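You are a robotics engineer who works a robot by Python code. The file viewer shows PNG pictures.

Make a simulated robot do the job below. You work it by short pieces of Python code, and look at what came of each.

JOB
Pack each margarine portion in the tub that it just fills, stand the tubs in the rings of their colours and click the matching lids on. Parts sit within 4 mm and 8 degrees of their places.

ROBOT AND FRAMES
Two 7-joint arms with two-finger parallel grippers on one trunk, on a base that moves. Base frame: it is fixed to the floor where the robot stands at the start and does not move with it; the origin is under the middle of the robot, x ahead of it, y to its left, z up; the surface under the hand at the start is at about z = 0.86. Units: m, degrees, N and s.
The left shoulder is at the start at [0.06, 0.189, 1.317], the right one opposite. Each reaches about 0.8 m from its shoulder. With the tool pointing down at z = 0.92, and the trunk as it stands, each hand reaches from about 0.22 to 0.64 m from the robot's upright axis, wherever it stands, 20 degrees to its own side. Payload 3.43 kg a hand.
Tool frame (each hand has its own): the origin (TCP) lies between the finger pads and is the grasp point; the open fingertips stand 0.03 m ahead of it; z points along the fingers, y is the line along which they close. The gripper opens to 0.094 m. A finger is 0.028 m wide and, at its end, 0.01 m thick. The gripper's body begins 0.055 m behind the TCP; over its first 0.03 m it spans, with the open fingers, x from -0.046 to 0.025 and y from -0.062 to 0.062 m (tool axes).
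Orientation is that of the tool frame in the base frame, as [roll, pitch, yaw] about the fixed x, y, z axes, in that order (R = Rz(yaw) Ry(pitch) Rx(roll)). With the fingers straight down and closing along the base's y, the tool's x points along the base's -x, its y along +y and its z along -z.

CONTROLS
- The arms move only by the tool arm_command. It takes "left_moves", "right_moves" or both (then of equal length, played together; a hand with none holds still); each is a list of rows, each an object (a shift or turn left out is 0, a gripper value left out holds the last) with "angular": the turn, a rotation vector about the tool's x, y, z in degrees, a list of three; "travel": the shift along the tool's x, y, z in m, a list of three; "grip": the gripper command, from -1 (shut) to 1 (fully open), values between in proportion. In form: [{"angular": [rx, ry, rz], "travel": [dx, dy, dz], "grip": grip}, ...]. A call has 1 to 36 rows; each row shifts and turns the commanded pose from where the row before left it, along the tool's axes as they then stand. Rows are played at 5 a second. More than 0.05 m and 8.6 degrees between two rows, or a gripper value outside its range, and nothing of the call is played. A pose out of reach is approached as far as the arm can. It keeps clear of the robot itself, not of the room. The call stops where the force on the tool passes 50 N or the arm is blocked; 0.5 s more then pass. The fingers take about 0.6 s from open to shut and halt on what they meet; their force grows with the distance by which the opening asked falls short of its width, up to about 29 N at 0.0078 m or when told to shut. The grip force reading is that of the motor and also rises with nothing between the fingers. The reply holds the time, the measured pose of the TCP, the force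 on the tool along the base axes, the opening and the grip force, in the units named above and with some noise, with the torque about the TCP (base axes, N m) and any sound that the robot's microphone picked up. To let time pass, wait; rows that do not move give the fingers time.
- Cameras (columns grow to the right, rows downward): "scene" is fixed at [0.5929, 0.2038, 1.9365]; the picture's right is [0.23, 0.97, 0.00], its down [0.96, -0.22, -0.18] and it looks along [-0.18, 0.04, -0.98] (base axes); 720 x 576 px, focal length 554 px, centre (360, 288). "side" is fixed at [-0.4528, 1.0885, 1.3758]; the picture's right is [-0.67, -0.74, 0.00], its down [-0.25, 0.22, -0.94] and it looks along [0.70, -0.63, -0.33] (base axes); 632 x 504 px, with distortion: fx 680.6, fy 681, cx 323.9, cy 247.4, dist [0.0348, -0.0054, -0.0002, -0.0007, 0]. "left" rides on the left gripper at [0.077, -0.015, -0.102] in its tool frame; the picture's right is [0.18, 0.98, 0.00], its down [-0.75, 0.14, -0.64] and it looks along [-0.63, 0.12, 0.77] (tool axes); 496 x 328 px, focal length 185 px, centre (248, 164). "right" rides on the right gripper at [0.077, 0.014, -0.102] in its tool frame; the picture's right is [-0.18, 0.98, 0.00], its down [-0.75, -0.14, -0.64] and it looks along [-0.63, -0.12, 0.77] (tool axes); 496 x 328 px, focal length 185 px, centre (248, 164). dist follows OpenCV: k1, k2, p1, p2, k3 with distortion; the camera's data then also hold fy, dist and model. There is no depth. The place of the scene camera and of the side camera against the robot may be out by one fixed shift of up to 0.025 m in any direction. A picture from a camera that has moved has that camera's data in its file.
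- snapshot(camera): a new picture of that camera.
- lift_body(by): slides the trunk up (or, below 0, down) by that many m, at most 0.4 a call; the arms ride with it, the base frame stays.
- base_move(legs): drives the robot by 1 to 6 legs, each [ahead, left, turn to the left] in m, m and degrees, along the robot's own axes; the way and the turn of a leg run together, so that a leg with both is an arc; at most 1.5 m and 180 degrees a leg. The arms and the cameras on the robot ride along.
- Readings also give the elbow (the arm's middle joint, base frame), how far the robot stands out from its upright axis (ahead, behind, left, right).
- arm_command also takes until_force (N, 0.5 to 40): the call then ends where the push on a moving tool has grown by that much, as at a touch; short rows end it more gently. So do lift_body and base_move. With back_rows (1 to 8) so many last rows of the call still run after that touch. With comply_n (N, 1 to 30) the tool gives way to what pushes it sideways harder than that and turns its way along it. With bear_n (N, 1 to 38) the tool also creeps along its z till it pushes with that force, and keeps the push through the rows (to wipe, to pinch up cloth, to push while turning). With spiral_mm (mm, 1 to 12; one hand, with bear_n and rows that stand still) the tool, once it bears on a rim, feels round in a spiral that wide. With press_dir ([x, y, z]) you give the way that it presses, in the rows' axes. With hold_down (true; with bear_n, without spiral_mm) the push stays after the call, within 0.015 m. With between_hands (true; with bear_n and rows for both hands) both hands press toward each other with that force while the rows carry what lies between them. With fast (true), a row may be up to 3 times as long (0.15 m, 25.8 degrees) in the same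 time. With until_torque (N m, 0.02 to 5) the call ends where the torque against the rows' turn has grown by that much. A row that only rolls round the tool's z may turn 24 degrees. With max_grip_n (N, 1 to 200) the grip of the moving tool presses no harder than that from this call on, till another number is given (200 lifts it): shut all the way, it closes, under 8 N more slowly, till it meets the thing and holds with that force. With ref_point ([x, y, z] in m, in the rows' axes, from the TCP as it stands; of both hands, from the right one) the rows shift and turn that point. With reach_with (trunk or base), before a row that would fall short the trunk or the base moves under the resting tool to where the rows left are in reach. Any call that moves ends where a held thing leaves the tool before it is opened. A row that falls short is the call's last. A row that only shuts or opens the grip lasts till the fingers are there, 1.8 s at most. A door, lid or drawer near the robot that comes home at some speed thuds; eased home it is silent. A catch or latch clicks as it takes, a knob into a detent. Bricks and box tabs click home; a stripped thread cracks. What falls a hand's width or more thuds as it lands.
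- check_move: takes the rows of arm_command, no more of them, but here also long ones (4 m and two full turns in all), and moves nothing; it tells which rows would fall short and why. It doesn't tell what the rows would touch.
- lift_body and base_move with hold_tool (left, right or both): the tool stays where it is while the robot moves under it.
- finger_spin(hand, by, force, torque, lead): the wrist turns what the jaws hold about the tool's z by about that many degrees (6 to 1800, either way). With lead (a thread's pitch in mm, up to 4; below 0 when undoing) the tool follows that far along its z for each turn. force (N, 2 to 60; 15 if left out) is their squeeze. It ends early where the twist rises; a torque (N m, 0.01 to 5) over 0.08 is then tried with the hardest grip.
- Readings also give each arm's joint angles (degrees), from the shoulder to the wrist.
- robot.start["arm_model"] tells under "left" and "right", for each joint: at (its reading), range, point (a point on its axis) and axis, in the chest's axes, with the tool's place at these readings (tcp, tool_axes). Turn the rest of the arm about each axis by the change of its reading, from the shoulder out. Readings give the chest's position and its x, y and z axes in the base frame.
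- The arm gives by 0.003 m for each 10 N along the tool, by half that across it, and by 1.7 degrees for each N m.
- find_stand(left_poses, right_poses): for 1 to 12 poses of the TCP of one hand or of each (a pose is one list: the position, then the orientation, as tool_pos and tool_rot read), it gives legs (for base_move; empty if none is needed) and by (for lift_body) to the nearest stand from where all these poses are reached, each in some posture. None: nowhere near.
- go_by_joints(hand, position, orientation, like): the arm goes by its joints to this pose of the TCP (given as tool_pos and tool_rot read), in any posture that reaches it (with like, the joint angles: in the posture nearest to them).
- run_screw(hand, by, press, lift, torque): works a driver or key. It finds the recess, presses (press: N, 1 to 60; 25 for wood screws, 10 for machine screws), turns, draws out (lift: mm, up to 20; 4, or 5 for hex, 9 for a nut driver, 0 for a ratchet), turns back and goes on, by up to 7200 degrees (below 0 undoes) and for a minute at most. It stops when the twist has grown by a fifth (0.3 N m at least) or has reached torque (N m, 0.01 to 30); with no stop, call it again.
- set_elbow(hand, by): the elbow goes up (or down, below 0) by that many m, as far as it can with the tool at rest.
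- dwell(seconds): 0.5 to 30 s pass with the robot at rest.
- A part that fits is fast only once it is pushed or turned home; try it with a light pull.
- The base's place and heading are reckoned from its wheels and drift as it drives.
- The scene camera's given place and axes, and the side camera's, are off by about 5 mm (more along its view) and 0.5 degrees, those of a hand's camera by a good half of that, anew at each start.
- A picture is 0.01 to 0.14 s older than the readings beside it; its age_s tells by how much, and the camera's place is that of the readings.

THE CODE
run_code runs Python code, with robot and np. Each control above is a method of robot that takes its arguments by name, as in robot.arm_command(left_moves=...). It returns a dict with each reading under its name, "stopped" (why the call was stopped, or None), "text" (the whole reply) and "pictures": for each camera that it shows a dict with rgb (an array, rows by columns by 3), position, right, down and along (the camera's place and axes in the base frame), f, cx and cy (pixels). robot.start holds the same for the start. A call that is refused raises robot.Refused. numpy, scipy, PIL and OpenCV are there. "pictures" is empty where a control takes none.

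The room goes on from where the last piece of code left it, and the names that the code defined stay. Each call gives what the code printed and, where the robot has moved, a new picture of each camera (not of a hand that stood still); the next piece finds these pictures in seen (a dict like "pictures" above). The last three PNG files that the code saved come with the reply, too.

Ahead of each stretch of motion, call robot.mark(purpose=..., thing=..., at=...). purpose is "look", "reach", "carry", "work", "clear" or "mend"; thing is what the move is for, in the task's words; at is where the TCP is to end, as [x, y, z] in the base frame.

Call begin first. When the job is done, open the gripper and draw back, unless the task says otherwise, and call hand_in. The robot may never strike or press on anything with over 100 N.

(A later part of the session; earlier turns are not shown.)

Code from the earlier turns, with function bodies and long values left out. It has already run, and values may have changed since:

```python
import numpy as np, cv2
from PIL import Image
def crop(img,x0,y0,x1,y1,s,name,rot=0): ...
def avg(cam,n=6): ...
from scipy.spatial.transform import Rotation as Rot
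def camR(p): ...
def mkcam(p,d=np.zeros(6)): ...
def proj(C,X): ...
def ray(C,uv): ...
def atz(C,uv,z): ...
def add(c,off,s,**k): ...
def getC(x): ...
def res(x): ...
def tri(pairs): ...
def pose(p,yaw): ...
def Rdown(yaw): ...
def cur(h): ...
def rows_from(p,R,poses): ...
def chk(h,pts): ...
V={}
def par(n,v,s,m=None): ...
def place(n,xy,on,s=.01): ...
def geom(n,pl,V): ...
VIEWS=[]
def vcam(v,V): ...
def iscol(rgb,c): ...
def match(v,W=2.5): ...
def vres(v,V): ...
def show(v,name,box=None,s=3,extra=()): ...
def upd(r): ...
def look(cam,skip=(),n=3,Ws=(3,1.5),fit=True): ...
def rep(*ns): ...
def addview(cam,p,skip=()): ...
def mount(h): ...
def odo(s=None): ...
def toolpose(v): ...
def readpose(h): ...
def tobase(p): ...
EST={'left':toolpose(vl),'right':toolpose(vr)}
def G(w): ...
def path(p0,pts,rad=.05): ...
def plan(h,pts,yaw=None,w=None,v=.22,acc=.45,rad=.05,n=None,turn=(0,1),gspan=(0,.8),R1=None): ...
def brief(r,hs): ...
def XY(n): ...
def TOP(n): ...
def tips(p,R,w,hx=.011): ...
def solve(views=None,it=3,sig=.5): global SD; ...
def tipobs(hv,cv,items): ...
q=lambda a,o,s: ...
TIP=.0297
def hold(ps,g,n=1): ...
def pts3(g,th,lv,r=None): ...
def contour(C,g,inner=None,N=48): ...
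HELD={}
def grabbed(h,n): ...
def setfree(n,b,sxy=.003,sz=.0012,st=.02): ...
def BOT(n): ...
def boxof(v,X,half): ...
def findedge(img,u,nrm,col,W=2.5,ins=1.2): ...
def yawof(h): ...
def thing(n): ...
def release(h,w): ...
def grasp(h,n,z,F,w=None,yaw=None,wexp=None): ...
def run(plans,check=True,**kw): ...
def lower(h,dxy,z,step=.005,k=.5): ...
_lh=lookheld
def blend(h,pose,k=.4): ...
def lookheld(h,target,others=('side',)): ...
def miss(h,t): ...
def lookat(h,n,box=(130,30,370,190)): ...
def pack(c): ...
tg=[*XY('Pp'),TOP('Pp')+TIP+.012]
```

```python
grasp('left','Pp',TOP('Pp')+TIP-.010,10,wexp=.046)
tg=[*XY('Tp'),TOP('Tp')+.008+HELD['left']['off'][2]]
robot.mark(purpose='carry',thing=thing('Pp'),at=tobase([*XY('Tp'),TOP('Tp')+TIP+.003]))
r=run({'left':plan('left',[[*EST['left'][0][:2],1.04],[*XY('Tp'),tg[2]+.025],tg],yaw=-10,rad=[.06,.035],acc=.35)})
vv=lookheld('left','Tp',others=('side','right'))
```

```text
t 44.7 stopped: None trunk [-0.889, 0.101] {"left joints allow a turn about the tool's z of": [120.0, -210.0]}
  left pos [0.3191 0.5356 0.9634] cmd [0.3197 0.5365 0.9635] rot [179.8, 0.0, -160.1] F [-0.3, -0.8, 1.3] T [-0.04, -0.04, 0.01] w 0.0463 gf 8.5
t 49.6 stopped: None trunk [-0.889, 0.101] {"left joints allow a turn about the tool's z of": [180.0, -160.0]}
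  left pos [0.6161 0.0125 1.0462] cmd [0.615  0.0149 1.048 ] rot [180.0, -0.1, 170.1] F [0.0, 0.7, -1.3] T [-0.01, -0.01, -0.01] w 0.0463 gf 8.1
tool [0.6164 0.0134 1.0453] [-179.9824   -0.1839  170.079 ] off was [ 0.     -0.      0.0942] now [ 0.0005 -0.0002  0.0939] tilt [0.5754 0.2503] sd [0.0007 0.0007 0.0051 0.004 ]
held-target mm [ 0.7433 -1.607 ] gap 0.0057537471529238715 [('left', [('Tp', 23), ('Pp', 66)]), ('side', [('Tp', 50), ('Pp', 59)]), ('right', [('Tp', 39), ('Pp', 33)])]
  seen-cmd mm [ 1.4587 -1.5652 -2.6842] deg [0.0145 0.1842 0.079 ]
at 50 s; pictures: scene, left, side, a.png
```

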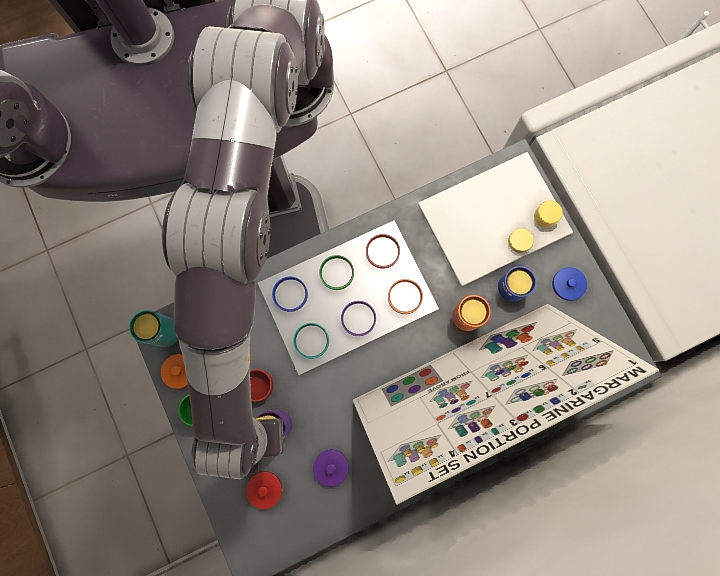

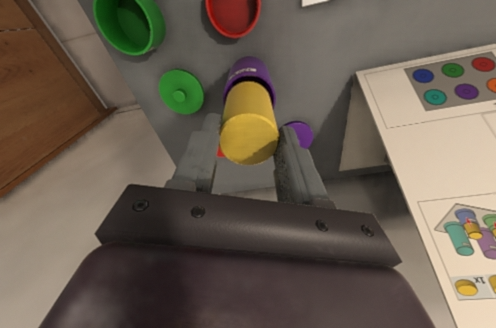

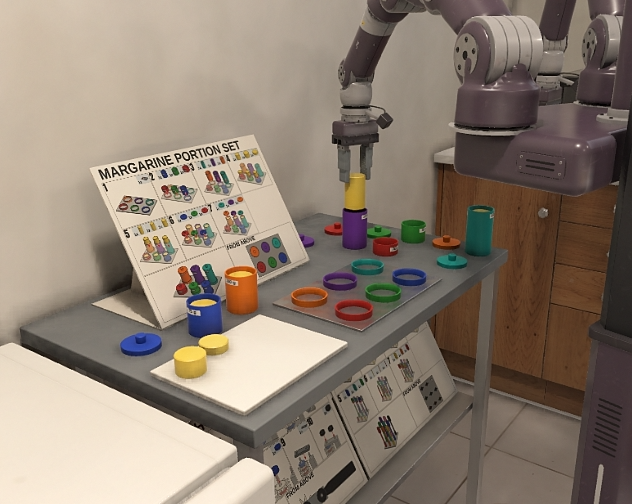

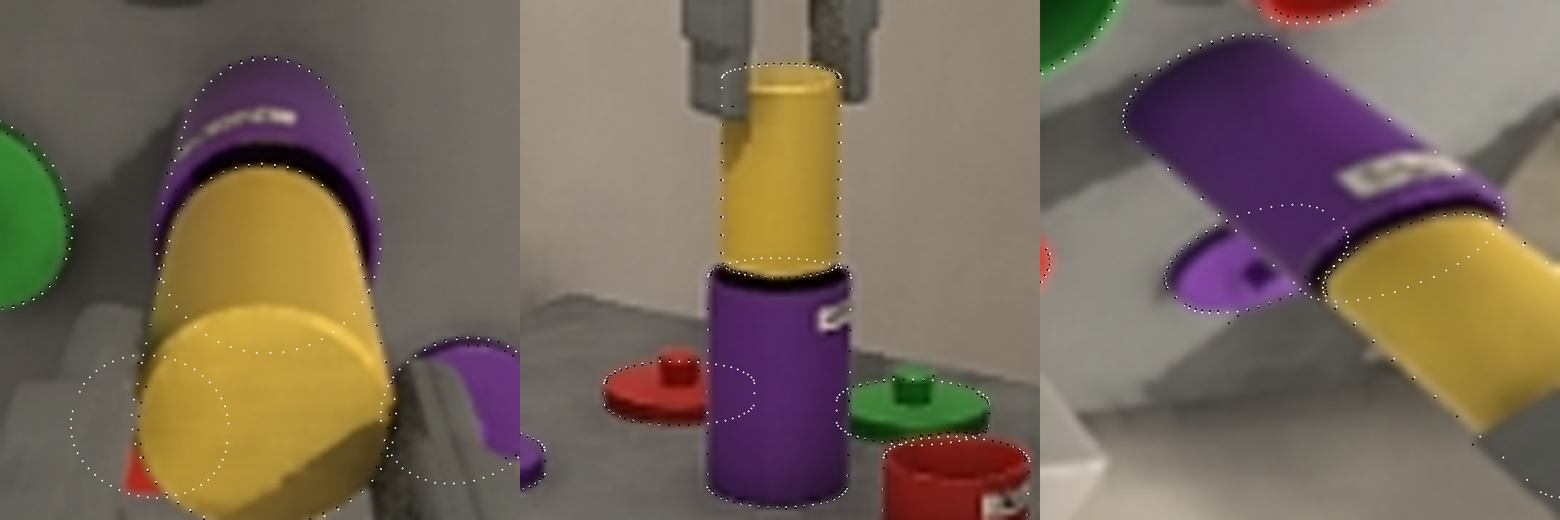

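```python
blend('left',toolpose(vv[0]),.4)
pack('p')
tg=[*XY('Pg'),TOP('Pg')+TIP+.012]
robot.mark(purpose='reach',thing=thing('Pg'),at=tobase([*XY('Pg'),TOP('Pg')+TIP-.008]))
r=run({'left':plan('left',[[*EST['left'][0][:2],1.02],[.41,.4,1.01],[*XY('Pg'),.98],tg],yaw=20,rad=[.03,.15,.035],turn=(.08,.9))})
vl=lookat('left','Pg')
```

```text
seen-cmd mm [ 0.8752 -0.9391 -1.6105] deg [0.0087 0.1105 0.0474]
t 53.2 stopped: None trunk [-0.889, 0.101] {"left joints allow a turn about the tool's z of": [180.0, -160.0]}
  left pos [0.6154 0.0178 0.9789] cmd [0.6155 0.015  0.9784] rot [180.0, -0.1, 170.1] F [-0.1, -0.2, -1.0] T [0.0, 0.01, 0.01] w 0.0463 gf 8.6
t 54.0 stopped: None trunk [-0.889, 0.101] {'left_mean force': [0.29, -0.07, -0.47], 'right_mean force': [0.05, 0.16, 0.13], "left joints allow a turn about the tool's z of": [180.0, -160.0]}
  left pos [0.6158 0.0169 0.9791] cmd [0.6155 0.015  0.9784] rot [180.0, -0.1, 170.1] F [-0.1, 0.1, 0.5] T [-0.01, -0.03, 0.01] w 0.0602 gf 0.0
t 58.8 stopped: None trunk [-0.889, 0.101] {"left joints allow a turn about the tool's z of": [120.0, -210.0]}
  left pos [0.3443 0.6224 0.9391] cmd [0.3459 0.6206 0.9397] rot [179.7, 0.2, -160.2] F [0.0, 0.1, 0.4] T [0.0, 0.05, -0.02] w 0.0602 gf 0.0
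left view 27 n 205 med 0.268 [ 0.     -0.0004 -0.0005  0.0021 -0.0002  0.0003]
  seen-cmd mm [-1.2659  3.0288 -1.7104] deg [ 0.249   0.0775 -0.0887]
Pg [0.3459 0.6205] 0.8980107455740012 est [0.3453 0.6218 0.939 ]
at 59 s; pictures: scene, left, side, a.png
```

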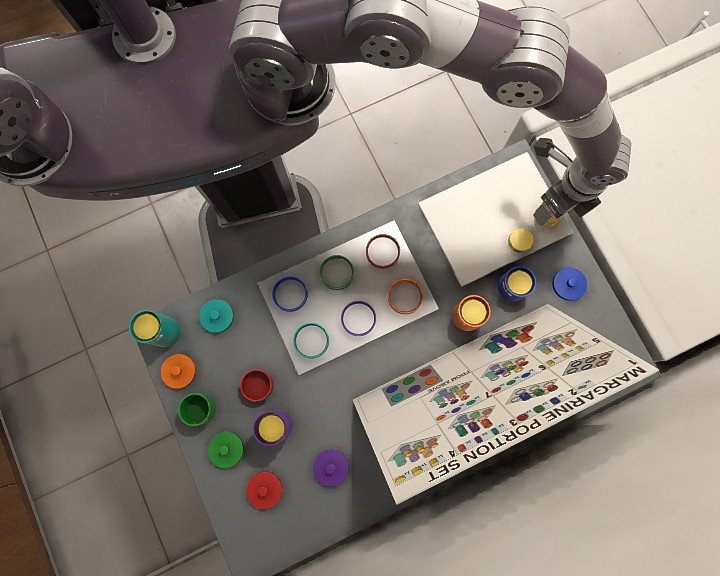

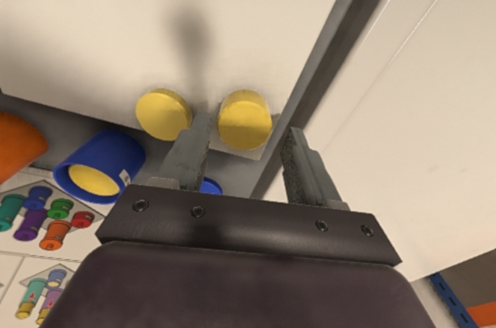

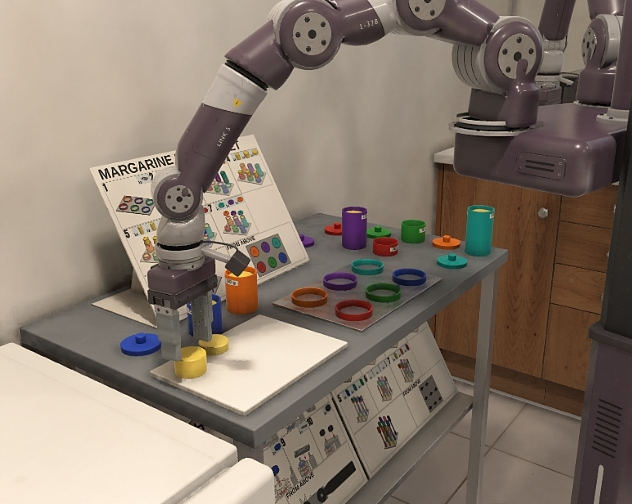

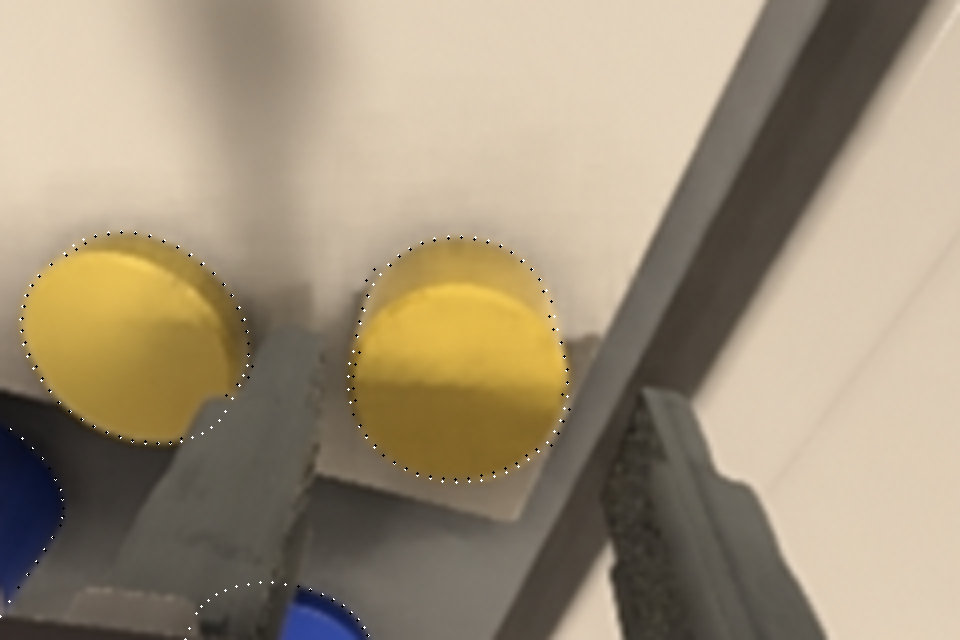

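```python
grasp('left','Pg',TOP('Pg')+TIP-.008,8,wexp=.046)
tg=[*XY('Tg'),TOP('Tg')+.009+HELD['left']['off'][2]]
robot.mark(purpose='carry',thing=thing('Pg'),at=tobase([*XY('Tg'),TOP('Tg')+TIP+.003]))
r=run({'left':plan('left',[[*EST['left'][0][:2],.99],[*XY('Tg'),1.0],tg],yaw=-20,rad=[.06,.04],acc=.35)})
vv=lookheld('left','Tg',others=('side','right'))
```

```text
t 61.3 stopped: None trunk [-0.889, 0.101] {"left joints allow a turn about the tool's z of": [120.0, -210.0]}
  left pos [0.3464 0.6215 0.9218] cmd [0.3459 0.6205 0.9197] rot [179.9, 0.0, -160.1] F [0.0, 0.6, -0.4] T [-0.03, -0.01, 0.05] w 0.0458 gf 8.1
t 67.0 stopped: None trunk [-0.889, 0.101] {"left joints allow a turn about the tool's z of": [190.0, -150.0]}
  left pos [ 0.5546 -0.1184  0.963 ] cmd [ 0.5515 -0.1186  0.9595] rot [179.8, 0.2, 160.2] F [-0.1, -0.8, 0.3] T [-0.01, 0.01, -0.01] w 0.046 gf 7.7
tool [ 0.5535 -0.1178  0.9615] [179.6928   0.2086 160.1459] off was [-0.     -0.      0.0505] now [0.0002 0.     0.0503] tilt [-0.9828 -0.2954] sd [0.0006 0.0006 0.0112 0.008 ]
held-target mm [2.488  1.2471] gap 0.011111080658660732 [('left', [('Tg', 29), ('Pg', 56)]), ('side', [('Tg', 42), ('Pg', 46)]), ('right', [('Tg', 36), ('Pg', 38)])]
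  seen-cmd mm [2.014  0.7862 1.9696] deg [ 0.2177 -0.3008  0.1465]
at 67 s; pictures: scene, left, side, a.png
```

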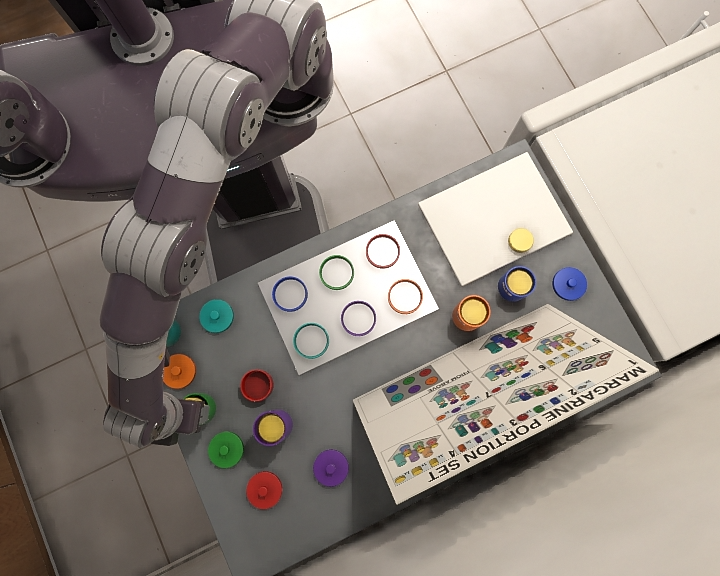

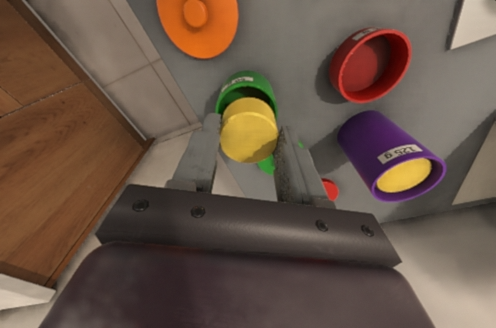

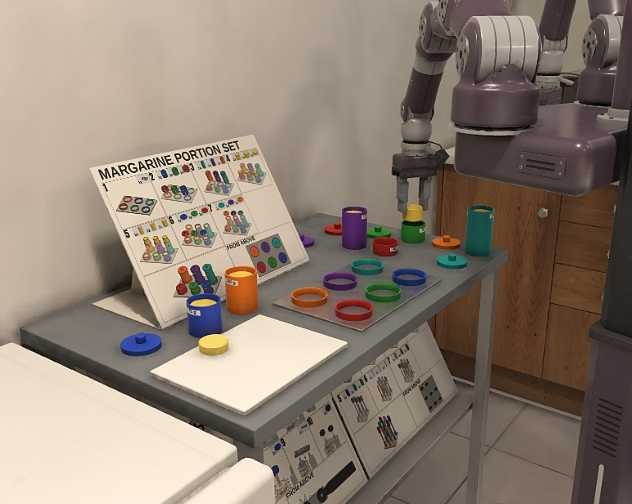

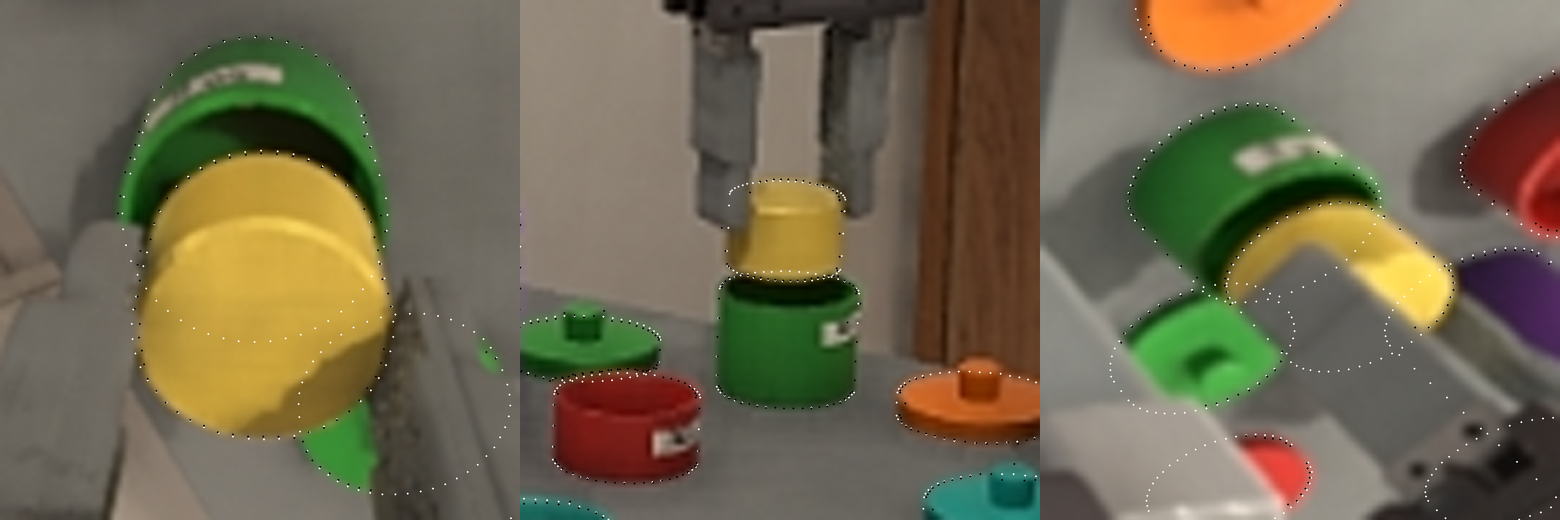

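```python
pack('g')
tg=[*XY('Pr'),TOP('Pr')+TIP+.012]
robot.mark(purpose='reach',thing=thing('Pr'),at=tobase([*XY('Pr'),TOP('Pr')+TIP-.006]))
r=run({'left':plan('left',[[*EST['left'][0][:2],.995],[*XY('Pr'),.985],tg],yaw=15,rad=[.04,.045],turn=(.08,.9),acc=.35)})
vl=lookat('left','Pr')
```

```text
t 68.9 stopped: None trunk [-0.887, 0.103] {"left joints allow a turn about the tool's z of": [190.0, -150.0]}
  left pos [ 0.5529 -0.1198  0.9355] cmd [ 0.5512 -0.1189  0.9328] rot [179.8, 0.1, 160.2] F [-0.6, 0.5, -0.4] T [0.01, 0.01, -0.01] w 0.046 gf 8.3
t 69.5 stopped: None trunk [-0.887, 0.103] {'left_mean force': [0.32, 0.07, 0.3], 'right_mean force': [0.11, -0.2, 0.16], "left joints allow a turn about the tool's z of": [190.0, -150.0]}
  left pos [ 0.5534 -0.1197  0.9356] cmd [ 0.5512 -0.1189  0.9328] rot [179.8, 0.1, 160.2] F [0.6, 0.7, 0.6] T [-0.02, -0.01, 0.02] w 0.0601 gf 0.1
t 74.9 stopped: None trunk [-0.887, 0.103] {"left joints allow a turn about the tool's z of": [130.0, -210.0]}
  left pos [0.3823 0.5555 0.9263] cmd [0.3831 0.5557 0.9247] rot [180.0, 0.0, -165.1] F [-0.3, 0.5, 0.3] T [0.04, 0.0, 0.02] w 0.0601 gf 0.0
left view 31 n 140 med 0.225 [ 0.0003 -0.0009  0.0002  0.0002  0.0009 -0.0008]
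  seen-cmd mm [-0.7885 -0.9524  0.5241] deg [-0.1054 -0.0751 -0.0497]
Pr [0.3831 0.5557] 0.8830285665073395 est [0.3828 0.5553 0.9249]
at 75 s; pictures: scene, left, side, a.png
```

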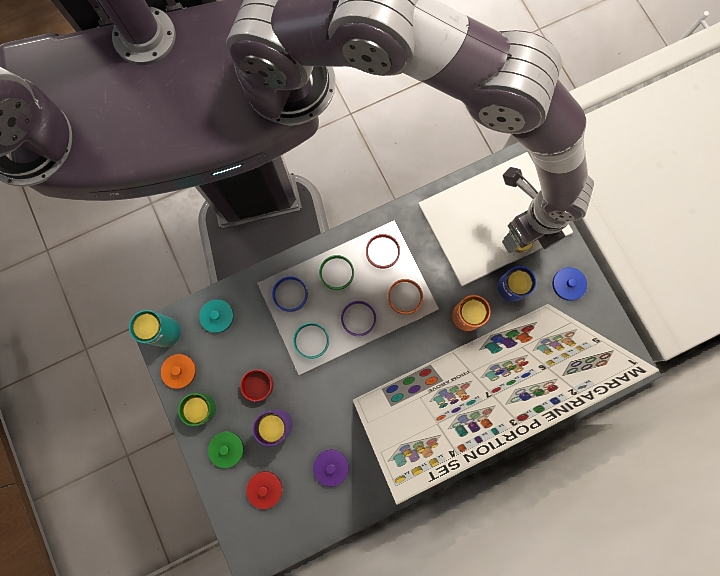

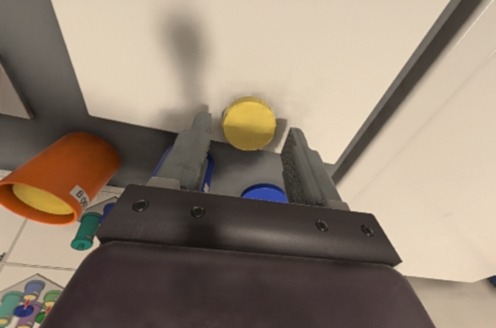

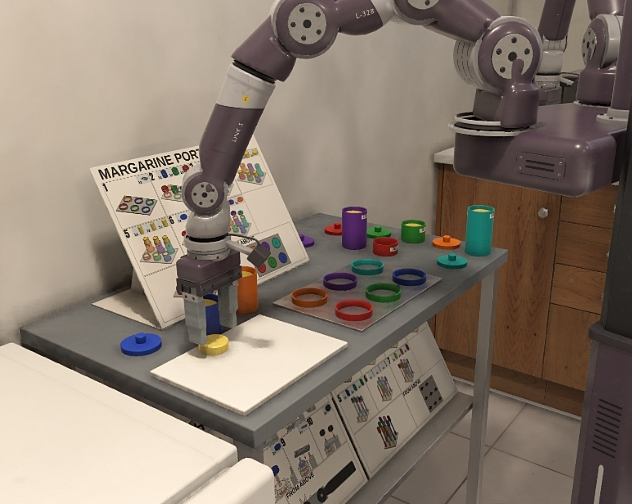

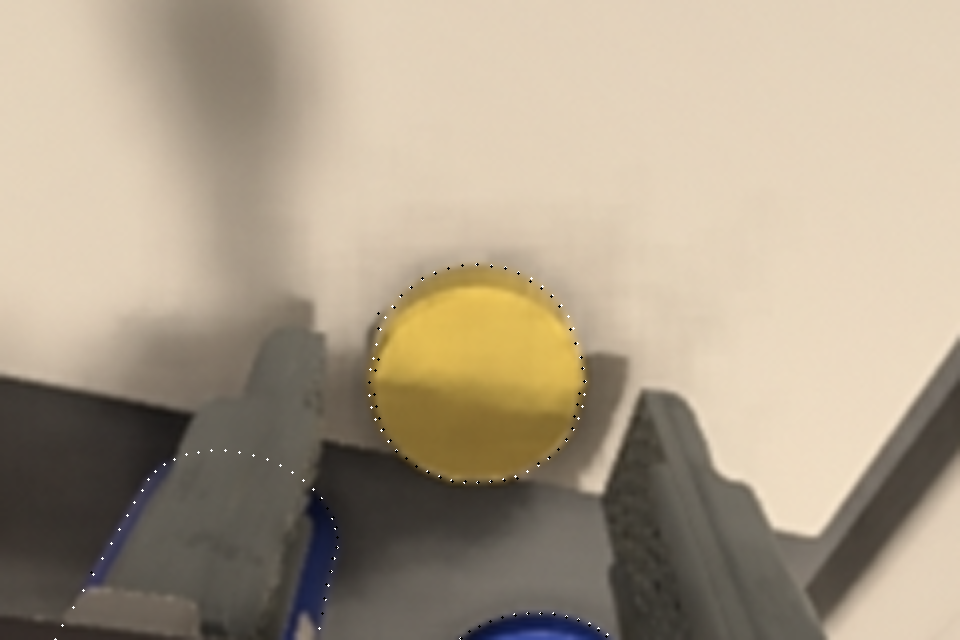

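```python
grasp('left','Pr',TOP('Pr')+TIP-.007,8,wexp=.046)
tg=[*XY('Tr'),TOP('Tr')+.008+HELD['left']['off'][2]]
robot.mark(purpose='carry',thing=thing('Pr'),at=tobase([*XY('Tr'),TOP('Tr')+TIP+.001]))
r=run({'left':plan('left',[[*EST['left'][0][:2],.985],[*XY('Tr'),.985],tg],yaw=0,rad=[.045,.045],acc=.3)})
vv=lookheld('left','Tr',others=('side','right'))
```

```text
t 77.2 stopped: None trunk [-0.887, 0.103] {"left joints allow a turn about the tool's z of": [130.0, -210.0]}
  left pos [0.3828 0.5556 0.908 ] cmd [0.3831 0.5557 0.9057] rot [179.9, 0.0, -165.2] F [0.1, 0.4, -0.4] T [-0.03, -0.04, -0.01] w 0.0443 gf 6.1
t 82.2 stopped: None trunk [-0.887, 0.103] {"left joints allow a turn about the tool's z of": [190.0, -140.0]}
  left pos [ 0.5368 -0.0032  0.9299] cmd [ 0.5344 -0.0041  0.9293] rot [179.8, 0.1, -179.8] F [-0.3, -0.1, -0.3] T [0.0, 0.0, 0.02] w 0.0443 gf 6.1
tool [ 0.5355 -0.0033  0.9296] [ 179.8348    0.1226 -179.7282] off was [-0.     -0.      0.0364] now [-0.0001  0.0005  0.0376] tilt [-1.2352  0.9494] sd [0.0005 0.0005 0.0109 0.0107]
held-target mm [1.5975 1.3825] gap 0.006939985302483298 [('left', [('Tr', 26), ('Pr', 45)]), ('side', [('Tr', 40), ('Pr', 32)]), ('right', [('Tr', 28), ('Pr', 24)])]
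  seen-cmd mm [1.1404 0.7955 0.2772] deg [ 0.1655 -0.1222  0.272 ]
at 82 s; pictures: scene, left, side, a.png
```

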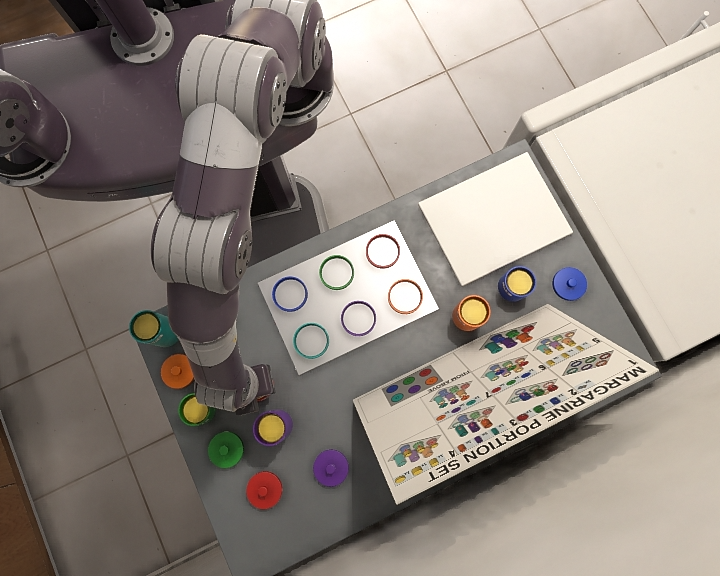

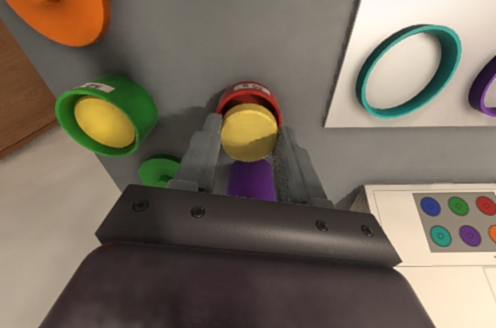

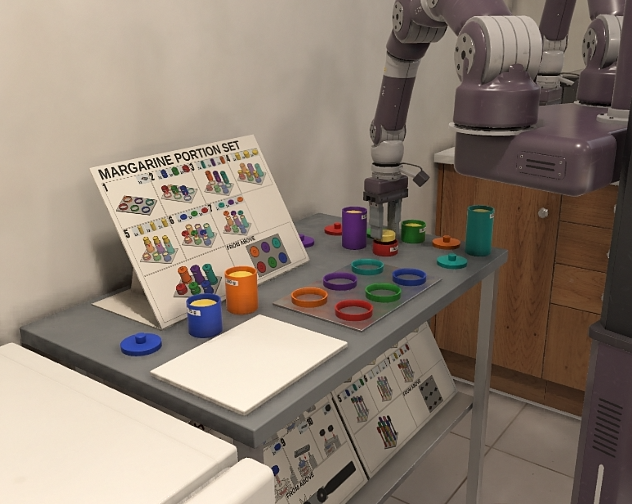

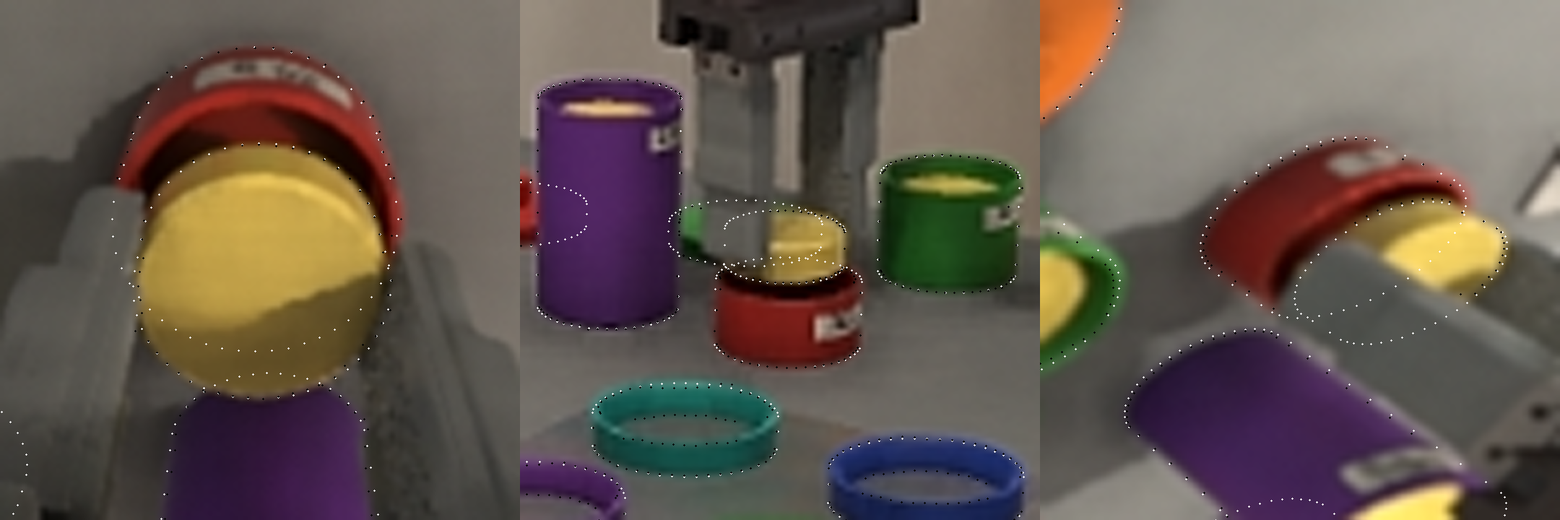

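```python
blend('left',toolpose(vv[0]),.4)
z=TOP('Tr')+TIP+.0015
r=run({'left':lower('left',miss('left','Tr'),z,step=.004)},until_force=3)
if r['stopped'] and readpose('left')[0][2]>z+.003: raise RuntimeError('early')
release('left',.070); place('Tr',XY('Tr'),'table',.0015)
vl=lookat('left','Tr')
# unwrap the label band of each tub, to stand them labels to the front as on the card
def band(v,n,dz=np.arange(0,.022,.0004),ths=np.arange(0,360,.5)):
    C=vcam(v,V); g=geom(n,v['objs'][n],V); T,Z=np.meshgrid(np.radians(ths),dz)
    X=np.stack([g[0][0]+g[3]*np.cos(T),g[0][1]+g[3]*np.sin(T),g[1]+g[2]-Z],-1); u=proj(C,X)-.5
    im=cv2.remap(v['p']['rgb'],u[...,0].astype(np.float32),u[...,1].astype(np.float32),cv2.INTER_CUBIC)
    vis=((C['c'][0]-X[...,0])*np.cos(T)+(C['c'][1]-X[...,1])*np.sin(T))>0; im[~vis]=0
    for a in range(0,360,10): im[:(8 if a%30==0 else 3),a*2]=255
    for a in range(0,360,30): cv2.putText(im,str(a),(a*2+2,10),0,.3,(255,255,255))
    return im
sel=[('Tr',vv[0]),('Tr',VIEWS[1]),('Tg',VIEWS[28]),('Tp',VIEWS[28]),('Tp',VIEWS[24]),('Tt',VIEWS[17]),('To',VIEWS[11]),('To',VIEWS[3]),('Tb',VIEWS[21]),('Tb',VIEWS[27])]
B=np.vstack([band(v,n) for n,v in sel]); Image.fromarray(B).resize((1440,B.shape[0]*2),Image.LANCZOS).save('b.png')
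```

```text
seen-cmd mm [0.6842 0.4773 0.1663] deg [ 0.0993 -0.0733  0.1632]
t 83.4 stopped: None trunk [-0.887, 0.103] {"left joints allow a turn about the tool's z of": [190.0, -140.0]}
  left pos [ 0.5357 -0.0045  0.9183] cmd [ 0.5339 -0.0046  0.9162] rot [179.8, 0.1, -179.8] F [0.2, 0.0, -0.2] T [-0.01, -0.04, 0.0] w 0.0443 gf 6.3
t 83.9 stopped: None trunk [-0.887, 0.103] {'left_mean force': [0.02, -0.12, 0.19], 'right_mean force': [-0.3, -0.16, 0.18], "left joints allow a turn about the tool's z of": [190.0, -140.0]}
  left pos [ 0.536  -0.0042  0.9184] cmd [ 0.5339 -0.0046  0.9162] rot [179.8, 0.0, -179.8] F [0.3, -0.2, -0.1] T [0.01, 0.01, 0.03] w 0.0702 gf 0.0
left view 35 n 264 med 0.336 [ 0.0008  0.0002  0.001   0.001  -0.0002 -0.0006]
  seen-cmd mm [1.2634 0.5303 1.1082] deg [0.1026 0.0809 0.1081]
Tr [ 0.5337 -0.0035] 0.8851324128811702 est [ 0.5345 -0.0044  0.9167]
at 84 s; pictures: scene, left, side, a.png, b.png
```

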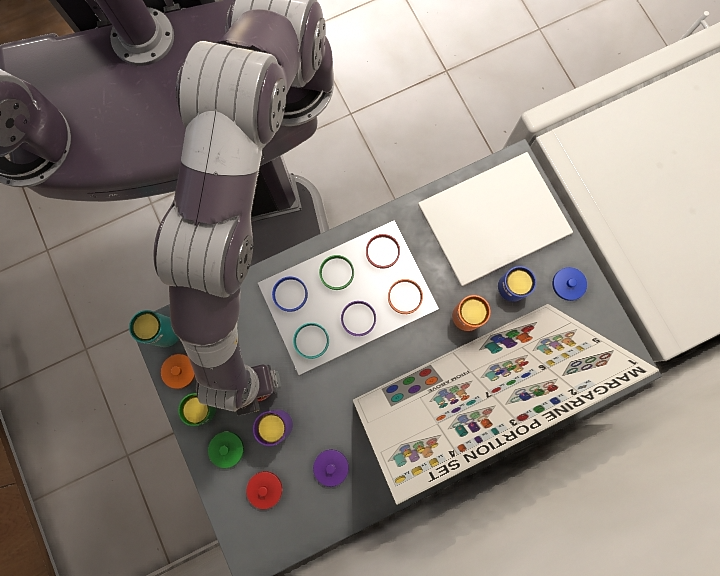

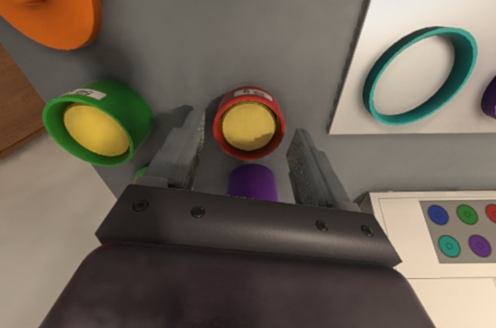

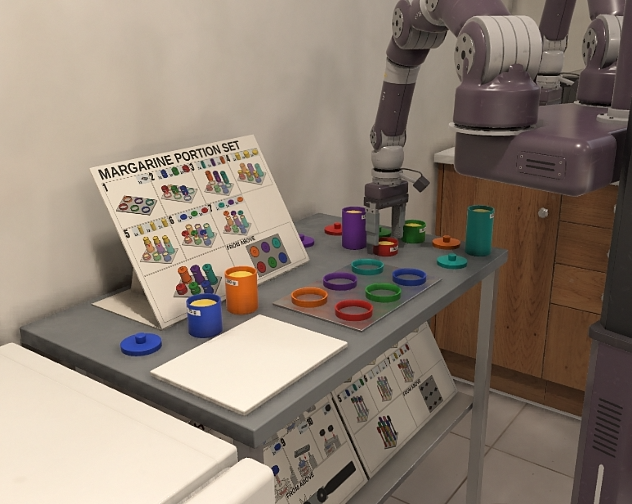

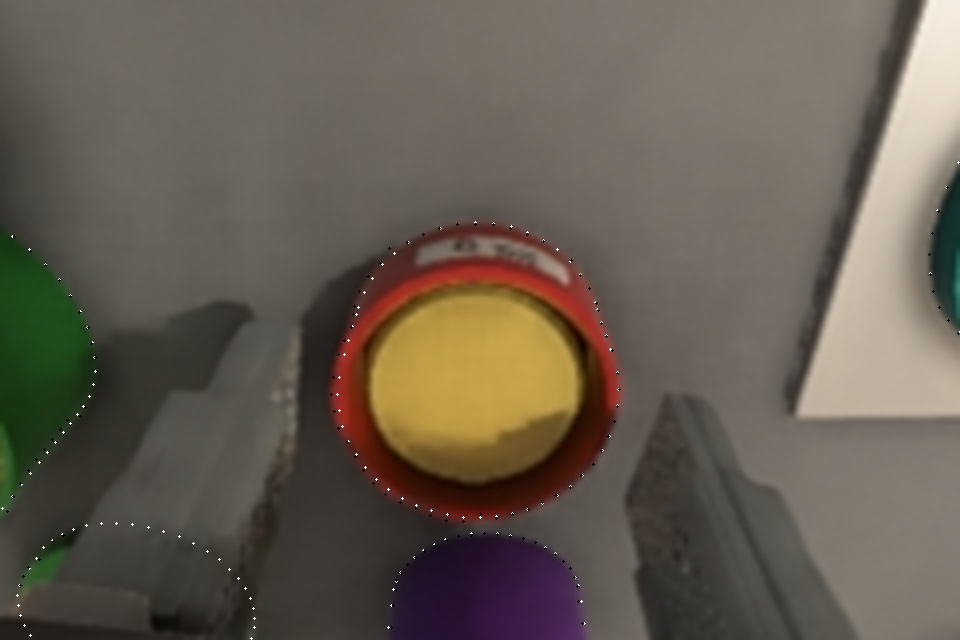

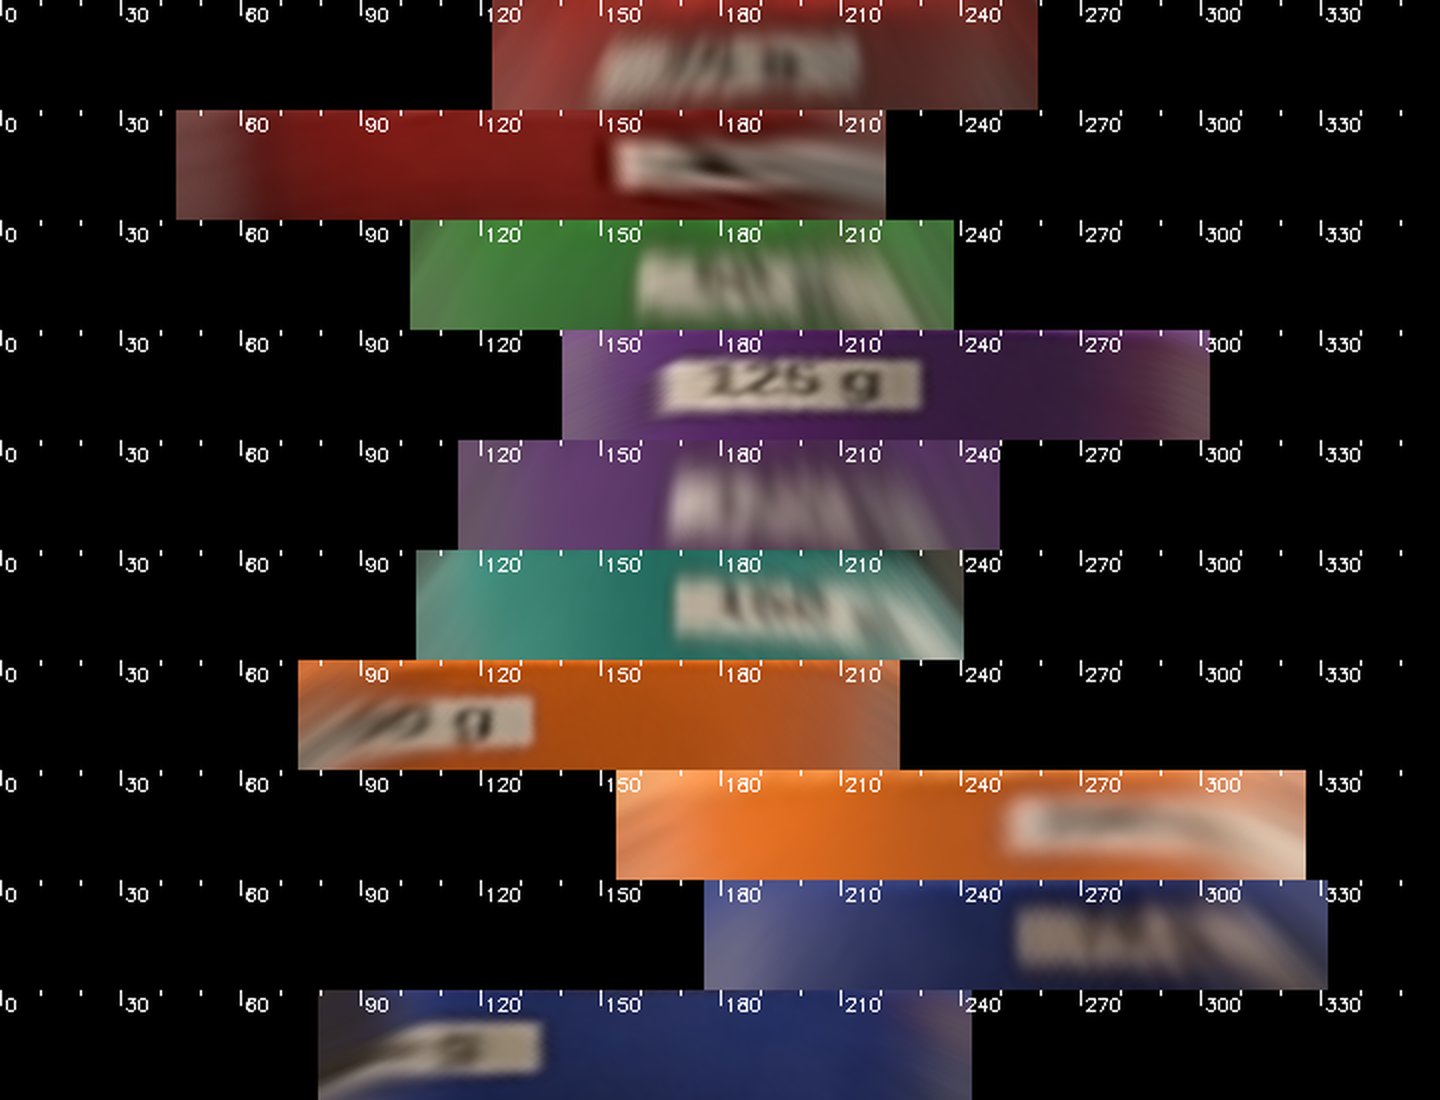

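```python
grasp('left','Tr',TOP('Tr')+TIP-.012,14,yaw=0,wexp=.055)
def PL(): return V['zt'][0]+V['plate'][0]
tg=[*XY('Rr'),TOP('Rr')+.007+HELD['left']['off'][2]]
robot.mark(purpose='carry',thing=thing('Tr'),at=tobase([*XY('Rr'),PL()+HELD['left']['off'][2]]))
r=run({'left':plan('left',[[*EST['left'][0][:2],.955],[*XY('Rr'),.955],tg],yaw=8,rad=[.035,.03],acc=.3)})
vv=lookheld('left','Rr')
```

```text
t 86.0 stopped: None trunk [-0.887, 0.103] {"left joints allow a turn about the tool's z of": [190.0, -140.0]}
  left pos [ 0.5345 -0.004   0.9026] cmd [ 0.5337 -0.0035  0.9028] rot [-179.9, 0.0, 179.8] F [0.0, -0.9, -0.1] T [0.01, 0.02, 0.0] w 0.0573 gf 14.0
t 89.1 stopped: None trunk [-0.887, 0.103] {"left joints allow a turn about the tool's z of": [310.0, -350.0]}
  left pos [0.3388 0.2898 0.9278] cmd [0.3379 0.2889 0.9255] rot [-180.0, -0.1, -172.2] F [0.9, 0.4, -0.5] T [0.01, -0.04, 0.0] w 0.0573 gf 13.7
tool [0.339  0.2903 0.9269] [-179.944     0.1171 -172.194 ] off was [-0.    -0.     0.044] now [ 0.0003 -0.0003  0.0422] tilt [-0.3208  0.5163] sd [0.0005 0.0004 0.0158 0.0107]
held-target mm [0.8992 1.1154] gap 0.01030319619212694 [('left', [('Rr', 28), ('Rr', 19), ('Tr', 48)]), ('side', [('Rr', 29), ('Tr', 22)])]
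  seen-cmd mm [1.0418 1.4457 1.4915] deg [-0.0394 -0.1237 -0.194 ]
at 89 s; pictures: scene, left, side, a.png
```

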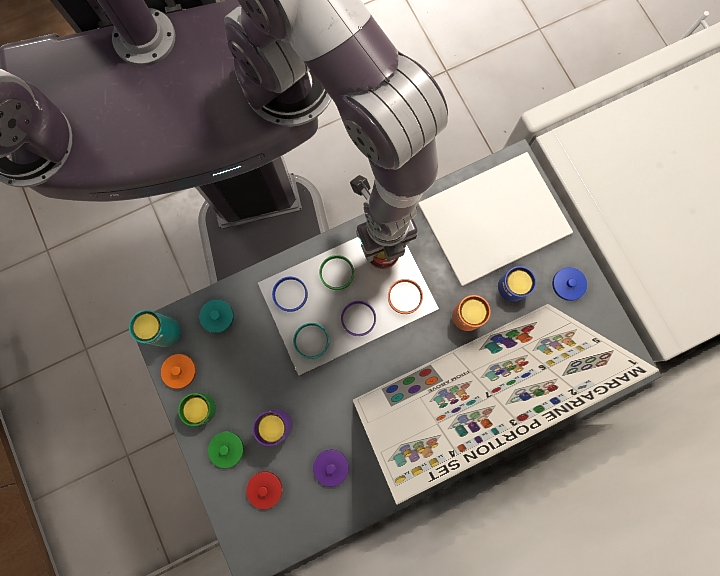

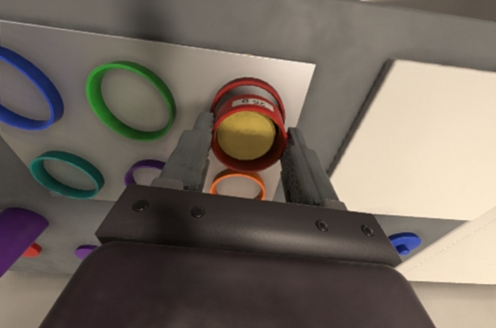

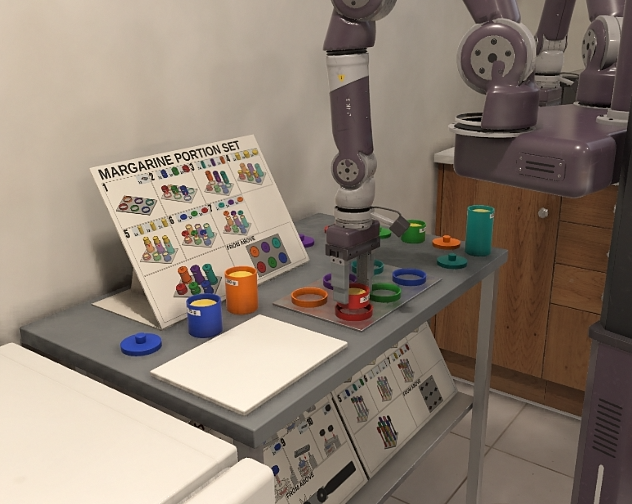

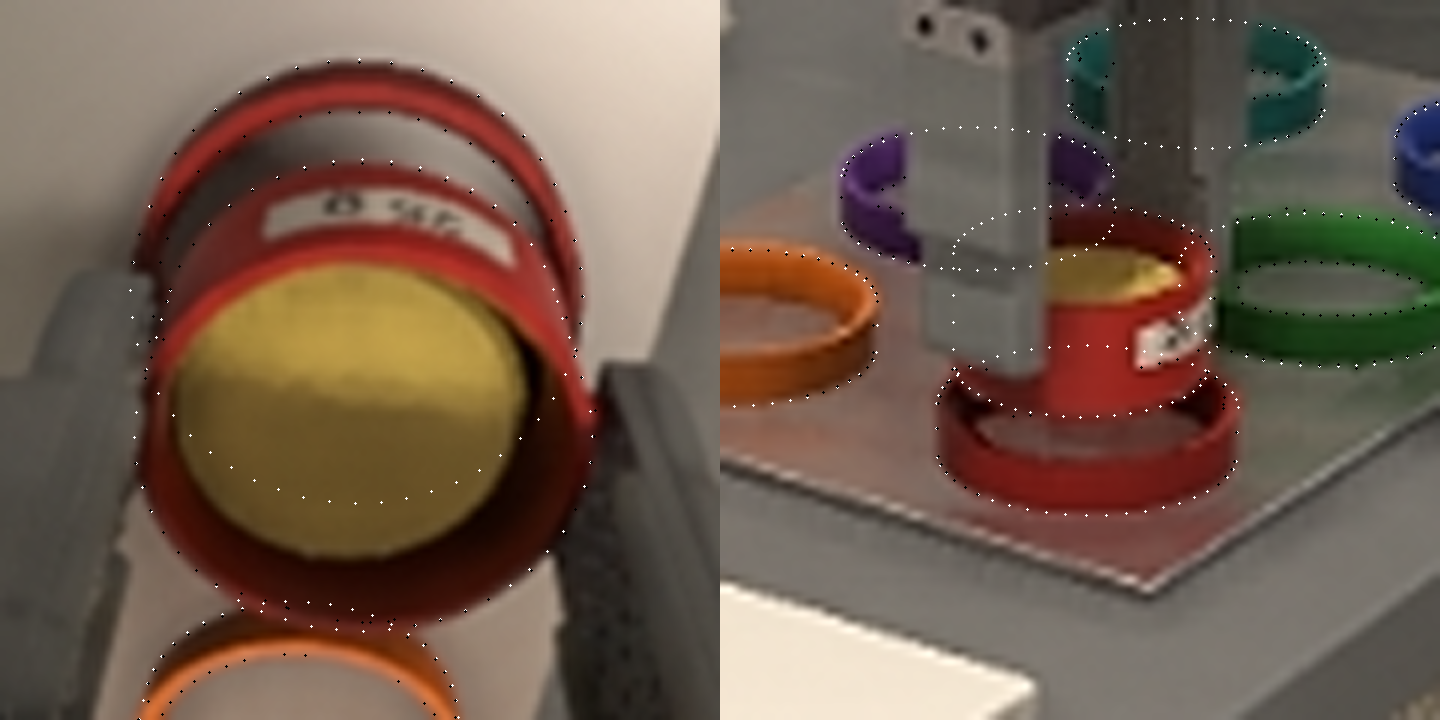

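```python
def stand(h,c,extra=.002,others=('side',)):
    z=PL()+HELD[h]['off'][2]
    ps=lower(h,miss(h,'R'+c),z+.003,step=.005); a,R1,_=ps[-1]
    ps+=[(a-[0,0,(.003+extra)*(i+1)/3],R1,None) for i in range(3)]
    r=run({h:ps},until_force=3.5); print('expected z',z)
    if r['stopped']: EST[h]=(np.r_[a[:2],EST[h][0][2]],R1)
    return lookheld(h,'R'+c,others)
blend('left',toolpose(vv[0]),.4); HELD['left']['off'][2]=.043
vv=stand('left','r')
```

```text
seen-cmd mm [0.6251 0.8674 0.8949] deg [-0.0236 -0.0742 -0.1164]
t 90.6 stopped: stopped in row 5 (left hand): the force on the tool changed by as much as was asked; the commanded pose now lies on the row's line, as far along as the tool got trunk [-0.885, 0.105] {"left joints allow a turn about the tool's z of": [310.0, -350.0], 'stopped in row 5 (left hand)': "the force on the tool changed by as much as was asked; the commanded pose now lies on the row's line, as far along as the tool got"}
  left pos [0.3388 0.2895 0.9156] cmd [0.3388 0.2895 0.9156] rot [-180.0, 0.0, -172.3] F [-0.7, 0.4, -0.2] T [-0.04, 0.04, 0.03] w 0.0573 gf 13.4
expected z 0.9063233850491039
tool [0.3381 0.2894 0.9147] [-179.9519    0.1659 -172.2317] off was [ 0.0003 -0.0003  0.043 ] now [0.0006 0.0001 0.0418] tilt [-0.4623 -0.4462] sd [0.0005 0.0005 0.0163 0.0124]
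held-target mm [-0.3049  0.4918] gap -0.001561358562036208 [('left', [('Rr', 23), ('Tr', 31)]), ('side', [('Rr', 24), ('Tr', 18)])]
  seen-cmd mm [-0.0712  0.1903 -0.8604] deg [-0.0124 -0.1314 -0.1076]
at 91 s; pictures: scene, left, side, a.png
```

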